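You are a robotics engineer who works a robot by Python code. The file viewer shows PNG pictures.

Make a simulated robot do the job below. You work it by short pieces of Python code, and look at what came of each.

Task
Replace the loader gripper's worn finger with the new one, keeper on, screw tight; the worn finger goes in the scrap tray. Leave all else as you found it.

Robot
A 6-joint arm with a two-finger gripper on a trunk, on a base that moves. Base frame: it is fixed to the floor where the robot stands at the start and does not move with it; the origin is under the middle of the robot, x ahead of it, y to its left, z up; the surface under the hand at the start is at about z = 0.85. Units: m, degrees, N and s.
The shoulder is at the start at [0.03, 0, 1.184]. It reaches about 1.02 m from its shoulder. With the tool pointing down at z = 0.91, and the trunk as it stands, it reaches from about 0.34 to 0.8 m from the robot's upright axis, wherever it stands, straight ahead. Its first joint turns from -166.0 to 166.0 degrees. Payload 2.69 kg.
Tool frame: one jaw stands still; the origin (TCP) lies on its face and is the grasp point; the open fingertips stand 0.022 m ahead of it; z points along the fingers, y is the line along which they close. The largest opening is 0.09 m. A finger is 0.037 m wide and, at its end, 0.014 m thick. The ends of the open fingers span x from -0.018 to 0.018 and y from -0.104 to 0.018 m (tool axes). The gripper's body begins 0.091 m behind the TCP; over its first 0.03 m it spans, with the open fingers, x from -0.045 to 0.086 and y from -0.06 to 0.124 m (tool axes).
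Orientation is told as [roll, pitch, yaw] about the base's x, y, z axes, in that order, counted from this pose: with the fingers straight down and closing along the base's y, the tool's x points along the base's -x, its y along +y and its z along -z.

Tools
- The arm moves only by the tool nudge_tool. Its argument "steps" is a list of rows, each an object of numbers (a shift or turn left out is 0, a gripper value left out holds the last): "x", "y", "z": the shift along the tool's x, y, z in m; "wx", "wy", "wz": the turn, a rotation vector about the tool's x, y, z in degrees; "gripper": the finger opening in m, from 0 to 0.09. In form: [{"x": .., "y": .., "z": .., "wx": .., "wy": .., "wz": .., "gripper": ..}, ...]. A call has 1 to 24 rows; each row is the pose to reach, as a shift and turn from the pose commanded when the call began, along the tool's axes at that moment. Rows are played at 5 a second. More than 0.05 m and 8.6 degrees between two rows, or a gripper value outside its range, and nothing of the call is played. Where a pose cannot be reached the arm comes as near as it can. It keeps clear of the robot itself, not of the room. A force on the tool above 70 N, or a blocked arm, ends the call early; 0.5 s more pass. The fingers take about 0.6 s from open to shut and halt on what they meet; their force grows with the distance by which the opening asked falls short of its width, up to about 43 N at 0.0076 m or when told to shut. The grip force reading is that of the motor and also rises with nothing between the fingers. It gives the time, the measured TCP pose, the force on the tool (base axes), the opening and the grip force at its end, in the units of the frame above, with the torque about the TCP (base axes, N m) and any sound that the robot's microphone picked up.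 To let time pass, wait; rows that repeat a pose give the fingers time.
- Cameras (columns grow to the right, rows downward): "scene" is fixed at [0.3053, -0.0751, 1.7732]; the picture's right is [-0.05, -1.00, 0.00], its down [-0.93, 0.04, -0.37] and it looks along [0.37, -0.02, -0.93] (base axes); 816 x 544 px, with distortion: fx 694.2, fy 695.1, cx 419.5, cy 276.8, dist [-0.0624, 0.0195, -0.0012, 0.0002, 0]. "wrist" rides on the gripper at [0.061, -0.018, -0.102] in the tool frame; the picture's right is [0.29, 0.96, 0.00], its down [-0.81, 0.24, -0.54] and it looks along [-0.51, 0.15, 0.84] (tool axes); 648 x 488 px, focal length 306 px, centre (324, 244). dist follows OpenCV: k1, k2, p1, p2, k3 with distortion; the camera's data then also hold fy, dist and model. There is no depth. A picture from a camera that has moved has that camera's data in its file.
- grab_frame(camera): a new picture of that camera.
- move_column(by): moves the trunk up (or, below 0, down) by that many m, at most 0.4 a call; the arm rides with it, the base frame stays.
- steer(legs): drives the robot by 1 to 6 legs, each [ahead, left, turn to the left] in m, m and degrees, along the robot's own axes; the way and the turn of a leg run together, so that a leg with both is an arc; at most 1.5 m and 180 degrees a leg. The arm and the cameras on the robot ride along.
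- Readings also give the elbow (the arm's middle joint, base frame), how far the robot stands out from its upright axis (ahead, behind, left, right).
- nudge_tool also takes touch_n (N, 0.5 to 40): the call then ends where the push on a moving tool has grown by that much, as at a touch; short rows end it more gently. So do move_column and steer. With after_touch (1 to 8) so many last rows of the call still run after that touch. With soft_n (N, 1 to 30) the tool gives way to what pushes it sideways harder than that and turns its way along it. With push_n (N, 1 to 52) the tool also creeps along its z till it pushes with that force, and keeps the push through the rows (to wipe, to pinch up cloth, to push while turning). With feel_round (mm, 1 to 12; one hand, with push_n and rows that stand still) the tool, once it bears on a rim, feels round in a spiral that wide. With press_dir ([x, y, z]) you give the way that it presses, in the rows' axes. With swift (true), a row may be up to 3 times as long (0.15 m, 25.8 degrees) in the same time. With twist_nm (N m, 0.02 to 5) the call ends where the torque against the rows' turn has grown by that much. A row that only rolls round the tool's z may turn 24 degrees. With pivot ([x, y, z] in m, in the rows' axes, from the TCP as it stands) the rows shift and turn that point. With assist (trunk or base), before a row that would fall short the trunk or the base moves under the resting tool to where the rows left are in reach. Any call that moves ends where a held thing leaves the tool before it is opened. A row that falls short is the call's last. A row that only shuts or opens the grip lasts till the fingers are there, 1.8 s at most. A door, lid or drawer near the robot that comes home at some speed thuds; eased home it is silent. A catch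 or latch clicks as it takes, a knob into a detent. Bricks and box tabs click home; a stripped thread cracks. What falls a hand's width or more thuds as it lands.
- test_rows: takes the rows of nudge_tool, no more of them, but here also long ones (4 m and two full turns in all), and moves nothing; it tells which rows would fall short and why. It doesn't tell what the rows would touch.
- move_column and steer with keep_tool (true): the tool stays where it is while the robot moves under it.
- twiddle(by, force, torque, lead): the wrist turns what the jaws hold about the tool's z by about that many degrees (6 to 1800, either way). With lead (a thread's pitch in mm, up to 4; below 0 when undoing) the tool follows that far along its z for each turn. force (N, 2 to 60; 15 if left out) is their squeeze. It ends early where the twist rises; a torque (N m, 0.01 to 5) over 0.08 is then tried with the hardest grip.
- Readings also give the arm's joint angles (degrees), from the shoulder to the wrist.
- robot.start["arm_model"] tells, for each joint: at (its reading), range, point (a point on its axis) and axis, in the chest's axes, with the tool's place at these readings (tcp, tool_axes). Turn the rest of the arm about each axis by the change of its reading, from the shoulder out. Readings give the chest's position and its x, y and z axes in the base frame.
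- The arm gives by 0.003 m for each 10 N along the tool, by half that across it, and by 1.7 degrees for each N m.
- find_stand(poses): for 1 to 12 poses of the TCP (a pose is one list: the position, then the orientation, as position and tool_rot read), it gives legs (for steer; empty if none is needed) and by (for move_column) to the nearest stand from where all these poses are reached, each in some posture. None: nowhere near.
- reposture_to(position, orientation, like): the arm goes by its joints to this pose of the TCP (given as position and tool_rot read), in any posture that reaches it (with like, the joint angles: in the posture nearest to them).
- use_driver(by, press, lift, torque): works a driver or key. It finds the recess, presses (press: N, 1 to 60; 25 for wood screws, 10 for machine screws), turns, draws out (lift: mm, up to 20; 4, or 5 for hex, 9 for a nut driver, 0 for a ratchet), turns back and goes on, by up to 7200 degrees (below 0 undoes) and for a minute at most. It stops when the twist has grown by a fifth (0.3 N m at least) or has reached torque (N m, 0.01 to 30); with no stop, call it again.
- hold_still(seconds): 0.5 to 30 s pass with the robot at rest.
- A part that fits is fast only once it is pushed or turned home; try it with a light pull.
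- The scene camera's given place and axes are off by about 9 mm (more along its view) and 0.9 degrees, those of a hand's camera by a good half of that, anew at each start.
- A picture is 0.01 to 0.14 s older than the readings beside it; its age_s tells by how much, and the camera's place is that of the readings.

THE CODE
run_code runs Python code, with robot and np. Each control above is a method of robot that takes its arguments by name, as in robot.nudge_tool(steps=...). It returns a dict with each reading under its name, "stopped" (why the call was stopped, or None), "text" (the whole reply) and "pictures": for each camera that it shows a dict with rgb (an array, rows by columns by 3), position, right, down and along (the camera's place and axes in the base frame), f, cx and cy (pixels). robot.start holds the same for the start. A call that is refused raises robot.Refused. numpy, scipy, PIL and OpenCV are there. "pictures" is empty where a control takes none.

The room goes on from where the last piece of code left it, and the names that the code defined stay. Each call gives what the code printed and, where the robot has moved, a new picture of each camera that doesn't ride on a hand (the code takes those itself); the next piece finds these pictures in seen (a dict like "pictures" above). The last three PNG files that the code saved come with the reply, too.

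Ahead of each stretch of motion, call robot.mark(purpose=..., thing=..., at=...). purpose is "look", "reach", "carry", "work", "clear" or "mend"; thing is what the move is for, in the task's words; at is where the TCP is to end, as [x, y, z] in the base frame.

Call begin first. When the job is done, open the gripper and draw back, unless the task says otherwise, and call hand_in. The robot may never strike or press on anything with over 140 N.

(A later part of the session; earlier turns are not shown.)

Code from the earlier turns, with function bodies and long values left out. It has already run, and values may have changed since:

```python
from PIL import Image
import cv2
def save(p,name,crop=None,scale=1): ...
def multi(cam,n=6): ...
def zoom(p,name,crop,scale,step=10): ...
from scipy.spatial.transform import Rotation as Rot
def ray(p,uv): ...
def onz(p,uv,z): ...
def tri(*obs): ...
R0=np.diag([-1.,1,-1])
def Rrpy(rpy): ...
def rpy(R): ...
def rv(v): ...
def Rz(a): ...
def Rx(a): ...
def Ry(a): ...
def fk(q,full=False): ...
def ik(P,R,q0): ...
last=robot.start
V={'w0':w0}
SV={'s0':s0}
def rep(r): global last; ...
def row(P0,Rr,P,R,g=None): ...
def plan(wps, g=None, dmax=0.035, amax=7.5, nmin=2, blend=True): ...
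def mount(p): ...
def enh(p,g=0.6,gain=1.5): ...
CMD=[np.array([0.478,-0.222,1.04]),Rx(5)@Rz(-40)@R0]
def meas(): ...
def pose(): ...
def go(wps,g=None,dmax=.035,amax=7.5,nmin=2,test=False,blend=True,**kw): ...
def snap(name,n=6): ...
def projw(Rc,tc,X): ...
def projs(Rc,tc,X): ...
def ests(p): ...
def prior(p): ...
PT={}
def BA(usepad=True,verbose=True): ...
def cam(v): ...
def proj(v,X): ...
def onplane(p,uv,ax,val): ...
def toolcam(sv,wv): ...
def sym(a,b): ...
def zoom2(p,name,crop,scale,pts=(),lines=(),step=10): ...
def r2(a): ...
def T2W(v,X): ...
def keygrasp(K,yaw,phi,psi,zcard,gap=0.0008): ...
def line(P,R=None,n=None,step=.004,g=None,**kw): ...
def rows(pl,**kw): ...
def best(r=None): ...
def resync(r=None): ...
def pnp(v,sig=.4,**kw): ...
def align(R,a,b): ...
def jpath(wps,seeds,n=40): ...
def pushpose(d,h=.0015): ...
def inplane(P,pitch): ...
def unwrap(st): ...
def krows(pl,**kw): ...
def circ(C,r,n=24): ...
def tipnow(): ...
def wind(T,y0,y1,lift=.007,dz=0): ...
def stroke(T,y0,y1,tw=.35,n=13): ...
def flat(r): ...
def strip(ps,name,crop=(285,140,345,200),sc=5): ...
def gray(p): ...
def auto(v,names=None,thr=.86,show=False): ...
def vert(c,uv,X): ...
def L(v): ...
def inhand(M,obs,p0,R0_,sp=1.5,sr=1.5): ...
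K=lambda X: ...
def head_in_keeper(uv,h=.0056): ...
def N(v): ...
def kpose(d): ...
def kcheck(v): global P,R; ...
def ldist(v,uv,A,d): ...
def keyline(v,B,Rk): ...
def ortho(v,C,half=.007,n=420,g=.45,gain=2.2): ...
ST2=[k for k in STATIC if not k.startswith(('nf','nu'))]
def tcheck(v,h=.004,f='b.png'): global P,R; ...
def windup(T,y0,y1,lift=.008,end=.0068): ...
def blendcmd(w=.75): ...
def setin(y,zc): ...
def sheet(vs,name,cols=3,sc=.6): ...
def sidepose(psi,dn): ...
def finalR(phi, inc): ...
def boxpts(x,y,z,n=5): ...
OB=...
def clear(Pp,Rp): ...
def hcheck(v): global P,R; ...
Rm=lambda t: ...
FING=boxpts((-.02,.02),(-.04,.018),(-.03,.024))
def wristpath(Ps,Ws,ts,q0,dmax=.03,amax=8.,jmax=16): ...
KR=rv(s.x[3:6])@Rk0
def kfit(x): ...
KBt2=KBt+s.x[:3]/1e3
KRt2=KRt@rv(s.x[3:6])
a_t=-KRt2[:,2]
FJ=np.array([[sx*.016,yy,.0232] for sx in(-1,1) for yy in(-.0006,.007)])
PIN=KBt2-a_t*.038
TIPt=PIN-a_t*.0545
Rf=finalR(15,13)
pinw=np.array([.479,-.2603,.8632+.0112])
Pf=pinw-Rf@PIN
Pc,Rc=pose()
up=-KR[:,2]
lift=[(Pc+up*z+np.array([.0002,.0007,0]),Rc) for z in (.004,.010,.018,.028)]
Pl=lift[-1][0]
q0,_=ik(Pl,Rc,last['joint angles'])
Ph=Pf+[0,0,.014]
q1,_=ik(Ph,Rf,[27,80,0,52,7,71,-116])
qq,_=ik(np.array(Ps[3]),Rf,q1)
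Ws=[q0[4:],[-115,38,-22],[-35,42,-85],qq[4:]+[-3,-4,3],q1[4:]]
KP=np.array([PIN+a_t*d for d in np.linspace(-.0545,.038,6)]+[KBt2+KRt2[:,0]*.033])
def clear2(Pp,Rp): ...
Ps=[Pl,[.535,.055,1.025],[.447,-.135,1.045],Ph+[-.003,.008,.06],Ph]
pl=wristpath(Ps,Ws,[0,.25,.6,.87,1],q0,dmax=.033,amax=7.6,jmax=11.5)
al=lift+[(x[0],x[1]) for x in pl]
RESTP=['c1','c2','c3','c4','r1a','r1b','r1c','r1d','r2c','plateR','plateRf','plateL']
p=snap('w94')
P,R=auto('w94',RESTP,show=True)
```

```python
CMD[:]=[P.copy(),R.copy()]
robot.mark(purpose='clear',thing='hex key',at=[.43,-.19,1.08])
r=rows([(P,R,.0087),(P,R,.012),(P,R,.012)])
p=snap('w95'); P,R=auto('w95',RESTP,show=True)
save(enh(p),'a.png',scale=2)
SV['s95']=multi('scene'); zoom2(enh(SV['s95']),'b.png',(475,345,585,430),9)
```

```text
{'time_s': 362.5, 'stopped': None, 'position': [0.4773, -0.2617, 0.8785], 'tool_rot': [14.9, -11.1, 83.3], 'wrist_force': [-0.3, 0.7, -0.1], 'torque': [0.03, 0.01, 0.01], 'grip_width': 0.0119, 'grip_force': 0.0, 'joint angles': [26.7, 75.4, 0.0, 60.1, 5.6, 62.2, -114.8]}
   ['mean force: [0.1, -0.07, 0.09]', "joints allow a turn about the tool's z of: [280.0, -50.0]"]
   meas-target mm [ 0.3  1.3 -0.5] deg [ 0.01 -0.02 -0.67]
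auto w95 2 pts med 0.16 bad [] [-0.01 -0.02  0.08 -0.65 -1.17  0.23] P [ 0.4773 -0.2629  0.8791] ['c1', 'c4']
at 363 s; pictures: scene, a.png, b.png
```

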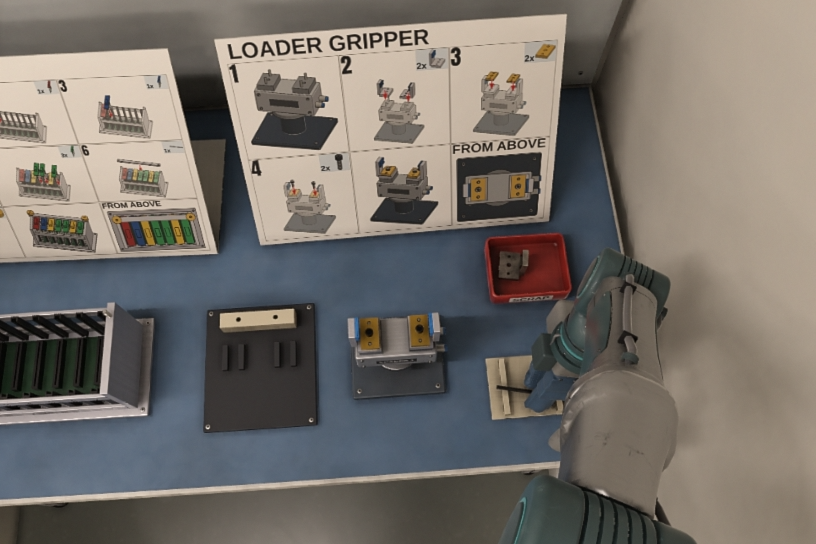

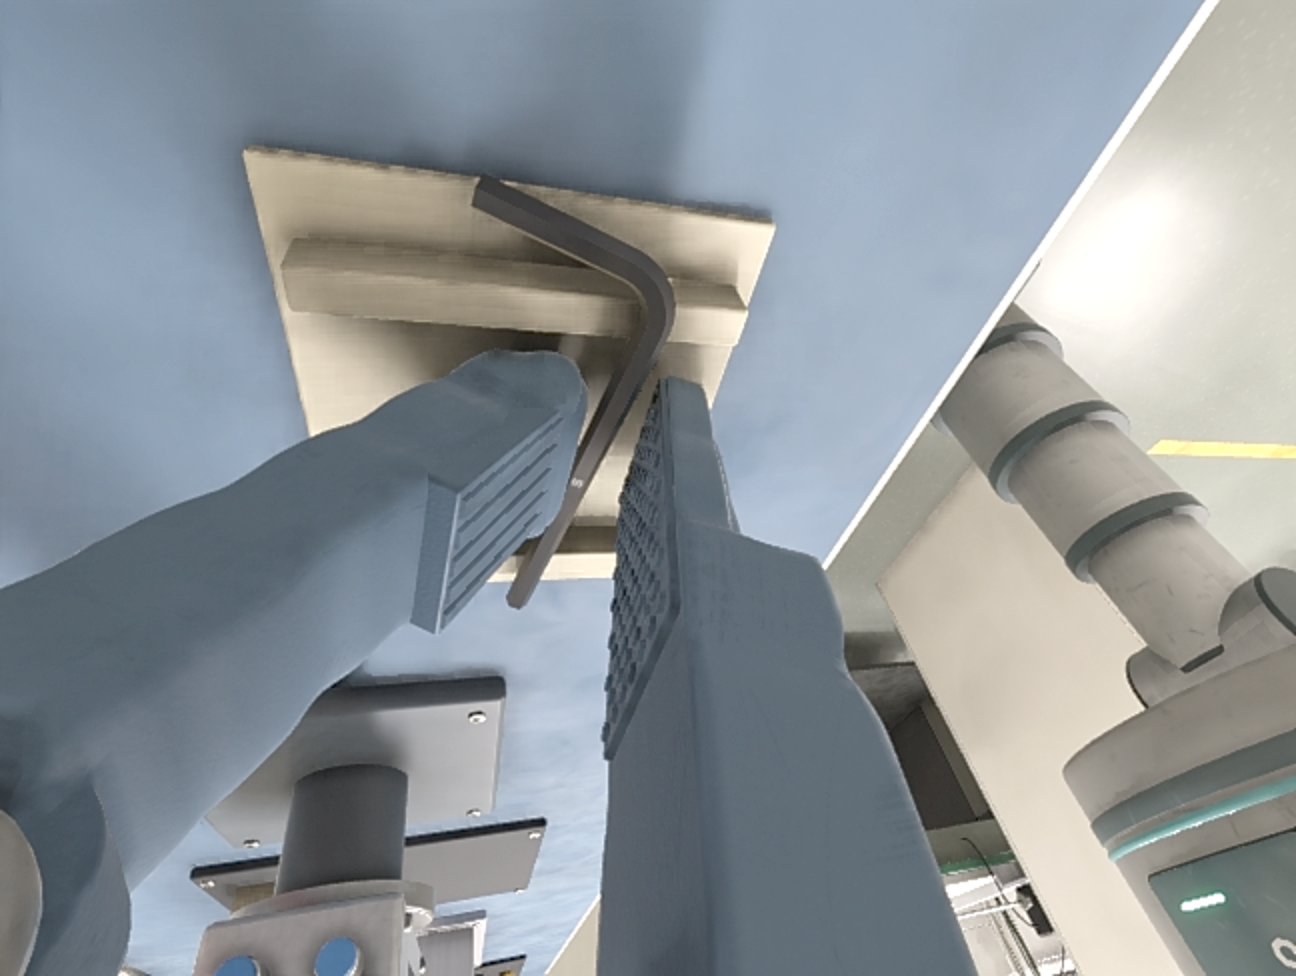

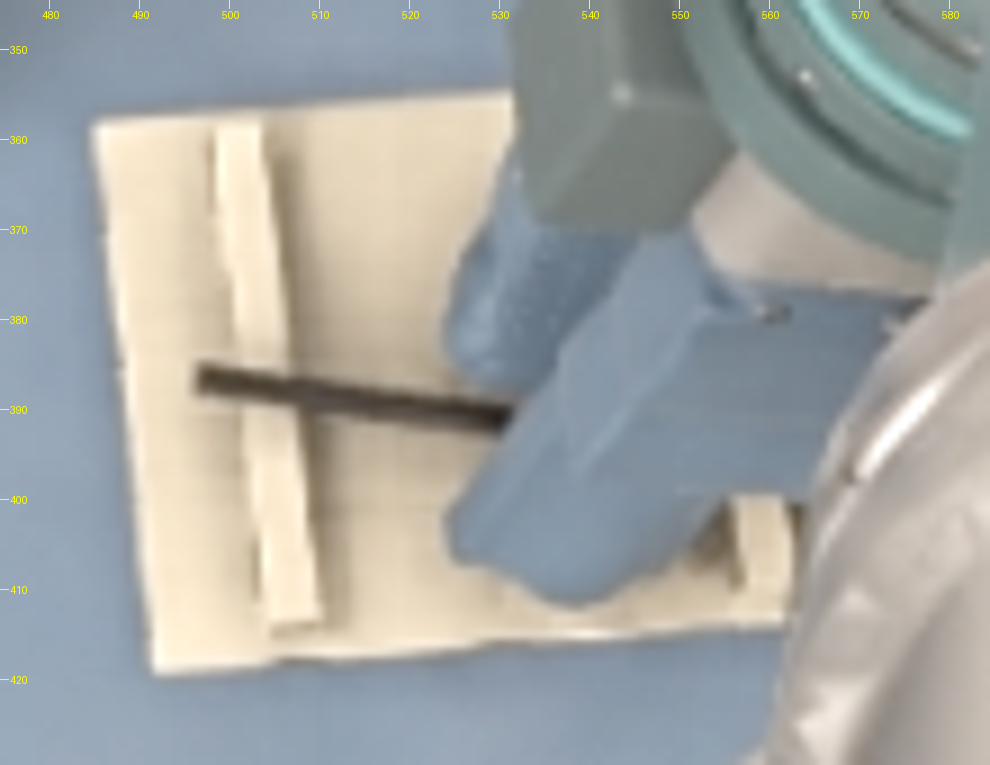

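```python
CMD[:]=[P.copy(),R.copy()]
P1_=P-R[:,2]*.03; Re=Rz(80)@R0; Pe=np.array([.43,-.235,1.07])
w=Rot.from_matrix(R.T@Re).as_rotvec(); Rm=lambda t:R@Rot.from_rotvec(w*t).as_matrix()
al=[(P-R[:,2]*.004,R,.012),(P-R[:,2]*.014,R,.012),(P1_,R,.012)]
for t in (.14,.32,.52,.72,.9,1):
    al.append((P1_+(Pe-P1_)*np.array([t**1.5,t**1.5,t]),Rm(t),.012+.068*t))
r=rows(al)
p=snap('w96'); P,R=auto('w96',ST2,show=True)
save(enh(p),'a.png',scale=2)
def ortho2(v,C,half=.075,n=600):
    xs=np.linspace(-half,half,n); A,B=np.meshgrid(xs,xs)
    W=np.c_[C[0]-B.ravel(),C[1]-A.ravel(),np.full(A.size,C[2])]; q=proj(v,W).astype(np.float32)
    return cv2.remap(enh(V[v])['rgb'],q[:,0].reshape(n,n),q[:,1].reshape(n,n),cv2.INTER_CUBIC)
Image.fromarray(np.hstack([ortho2(v,[.495,-.25,.863]) for v in ('w1','w96')])).save('b.png')
save(multi('scene'),'c.png',crop=(190,210,600,450),scale=3.5)
```

```text
{'time_s': 364.8, 'stopped': None, 'position': [0.4294, -0.2343, 1.0699], 'tool_rot': [0.0, -0.1, 80.0], 'wrist_force': [0.4, -0.5, 0.3], 'torque': [0.01, 0.01, 0.02], 'grip_width': 0.0796, 'grip_force': 0.1, 'joint angles': [24.5, 40.0, 0.0, 99.3, 0.2, 40.5, -104.6]}
   ["joints allow a turn about the tool's z of: [270.0, -60.0]"]
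   meas-target mm [-0.4  0.2  0.3] deg [ 0.15  0.03 -0.03]
auto w96 11 pts med 0.23 bad [] [-0.01  0.1   0.05 -1.49 -0.46  0.42] P [ 0.4281 -0.2352  1.0707] ['c1', 'c2', 'c3', 'c4', 'plateL', 'matL', 'kLd', 'r1a', 'r1b', 'r1c', 'r1d']
at 365 s; pictures: scene, a.png, b.png, c.png
```

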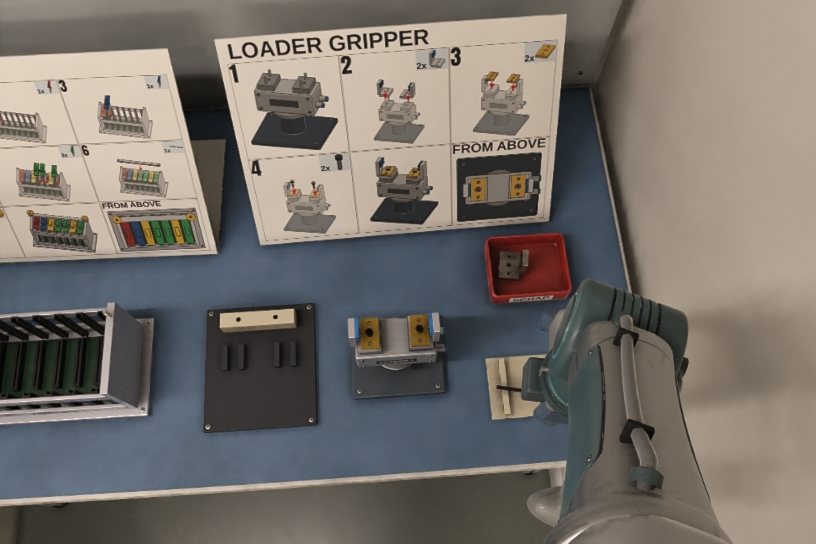

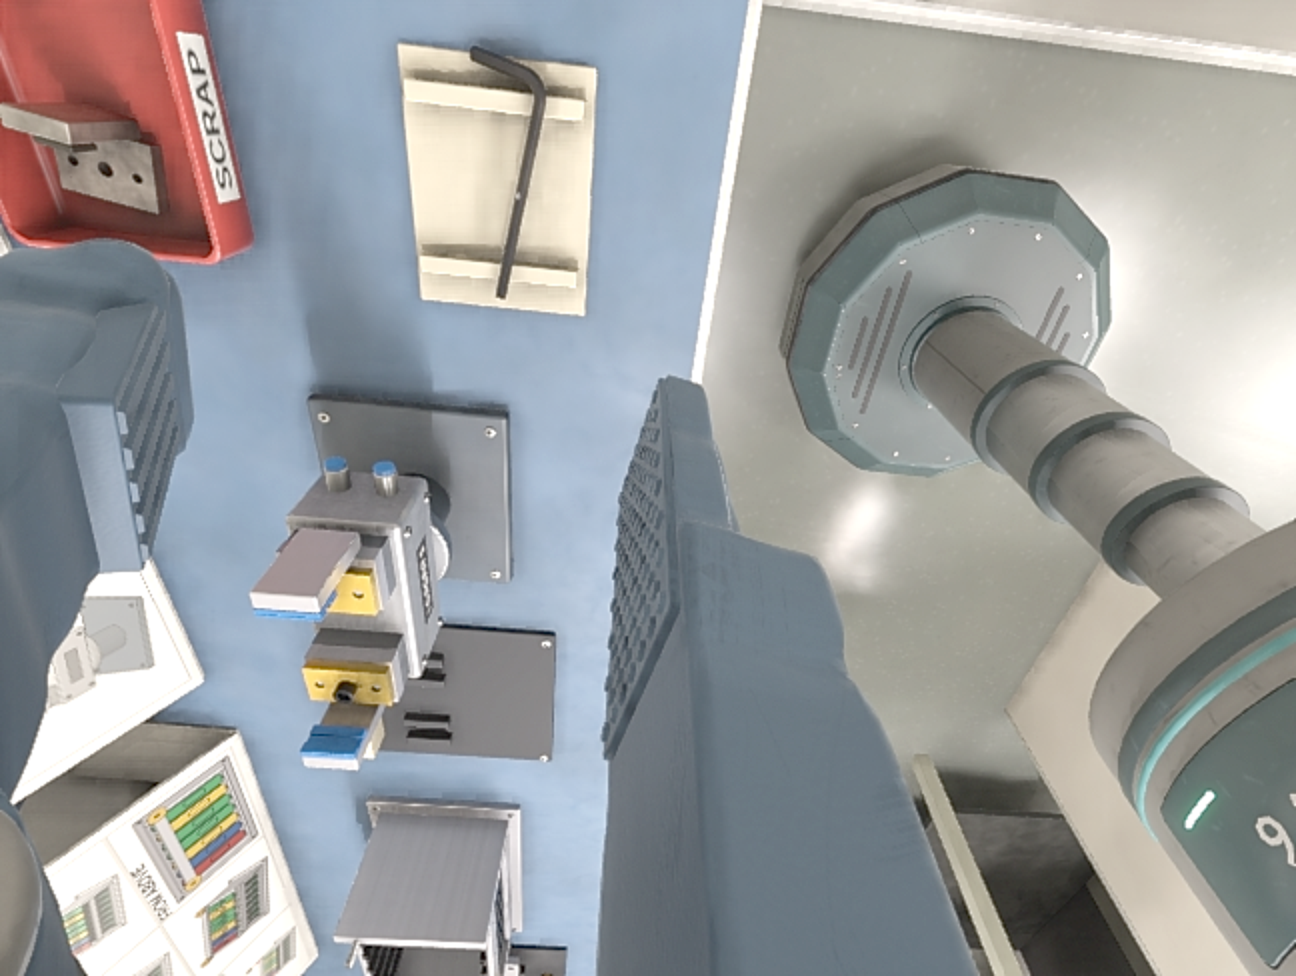

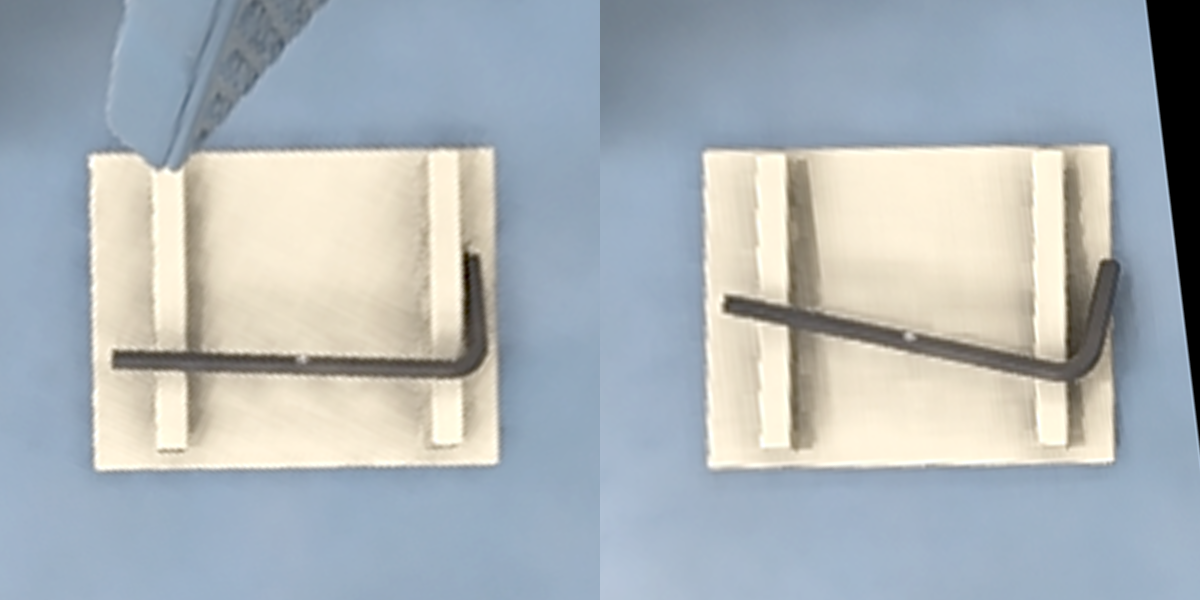

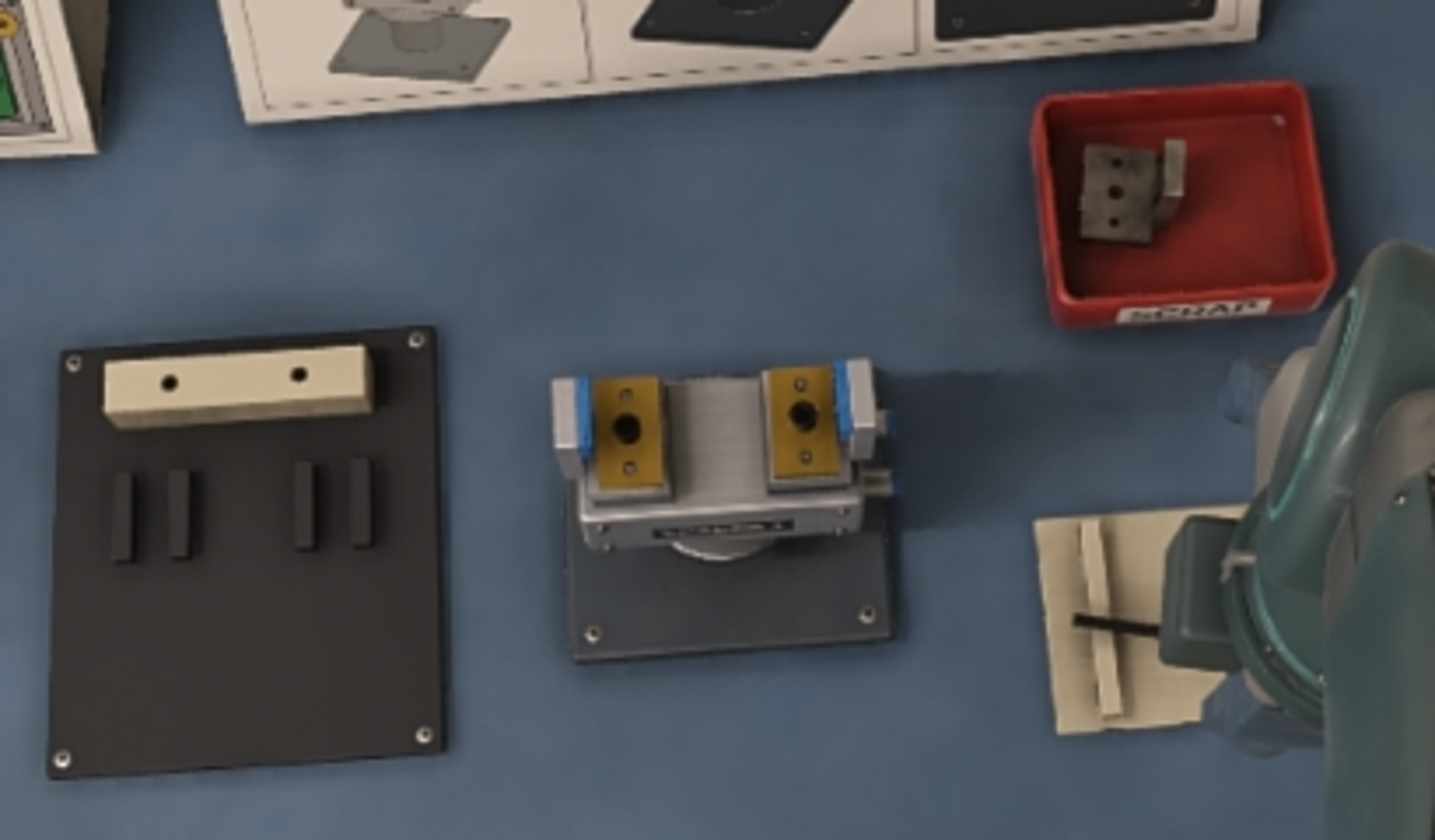

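```python
a=robot.start['pictures']['scene']['rgb']; b=multi('scene')['rgb']
Image.fromarray(np.vstack([a[150:480],b[150:480]])).resize((1468,1188),Image.BICUBIC).save('a.png')
```

```text
at 365 s; pictures: a.png
```

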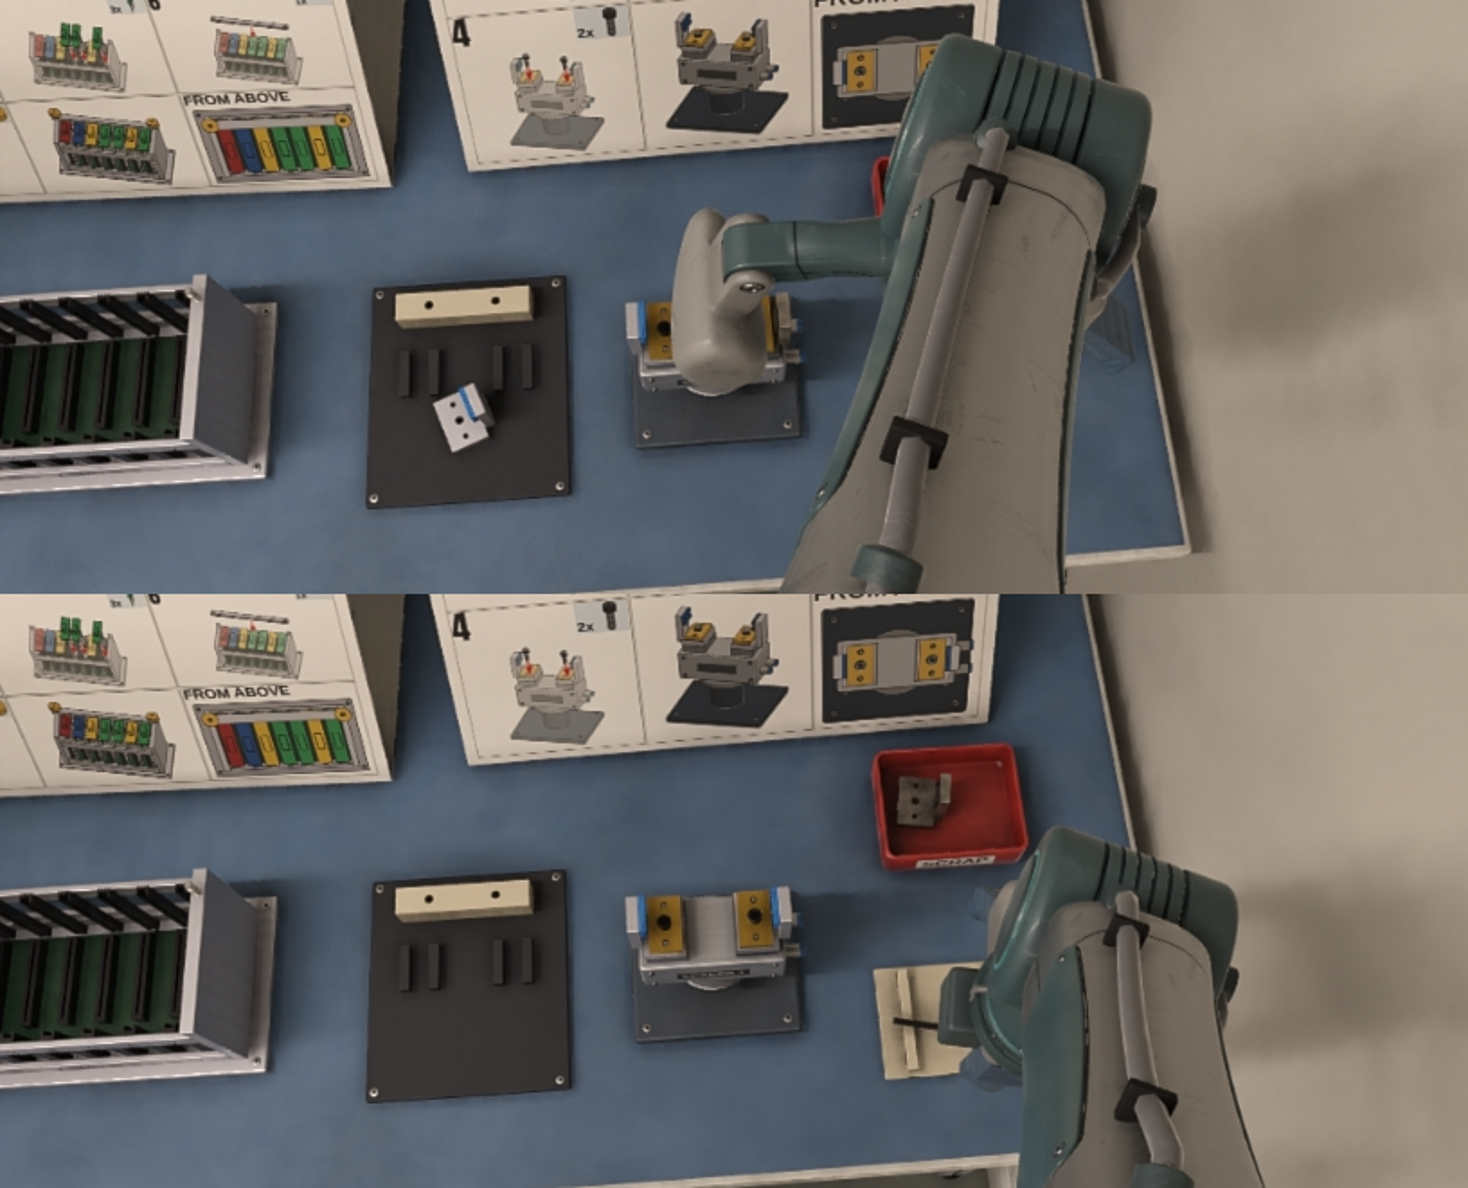

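Request:
hand_in()

```text
Handed in.
```

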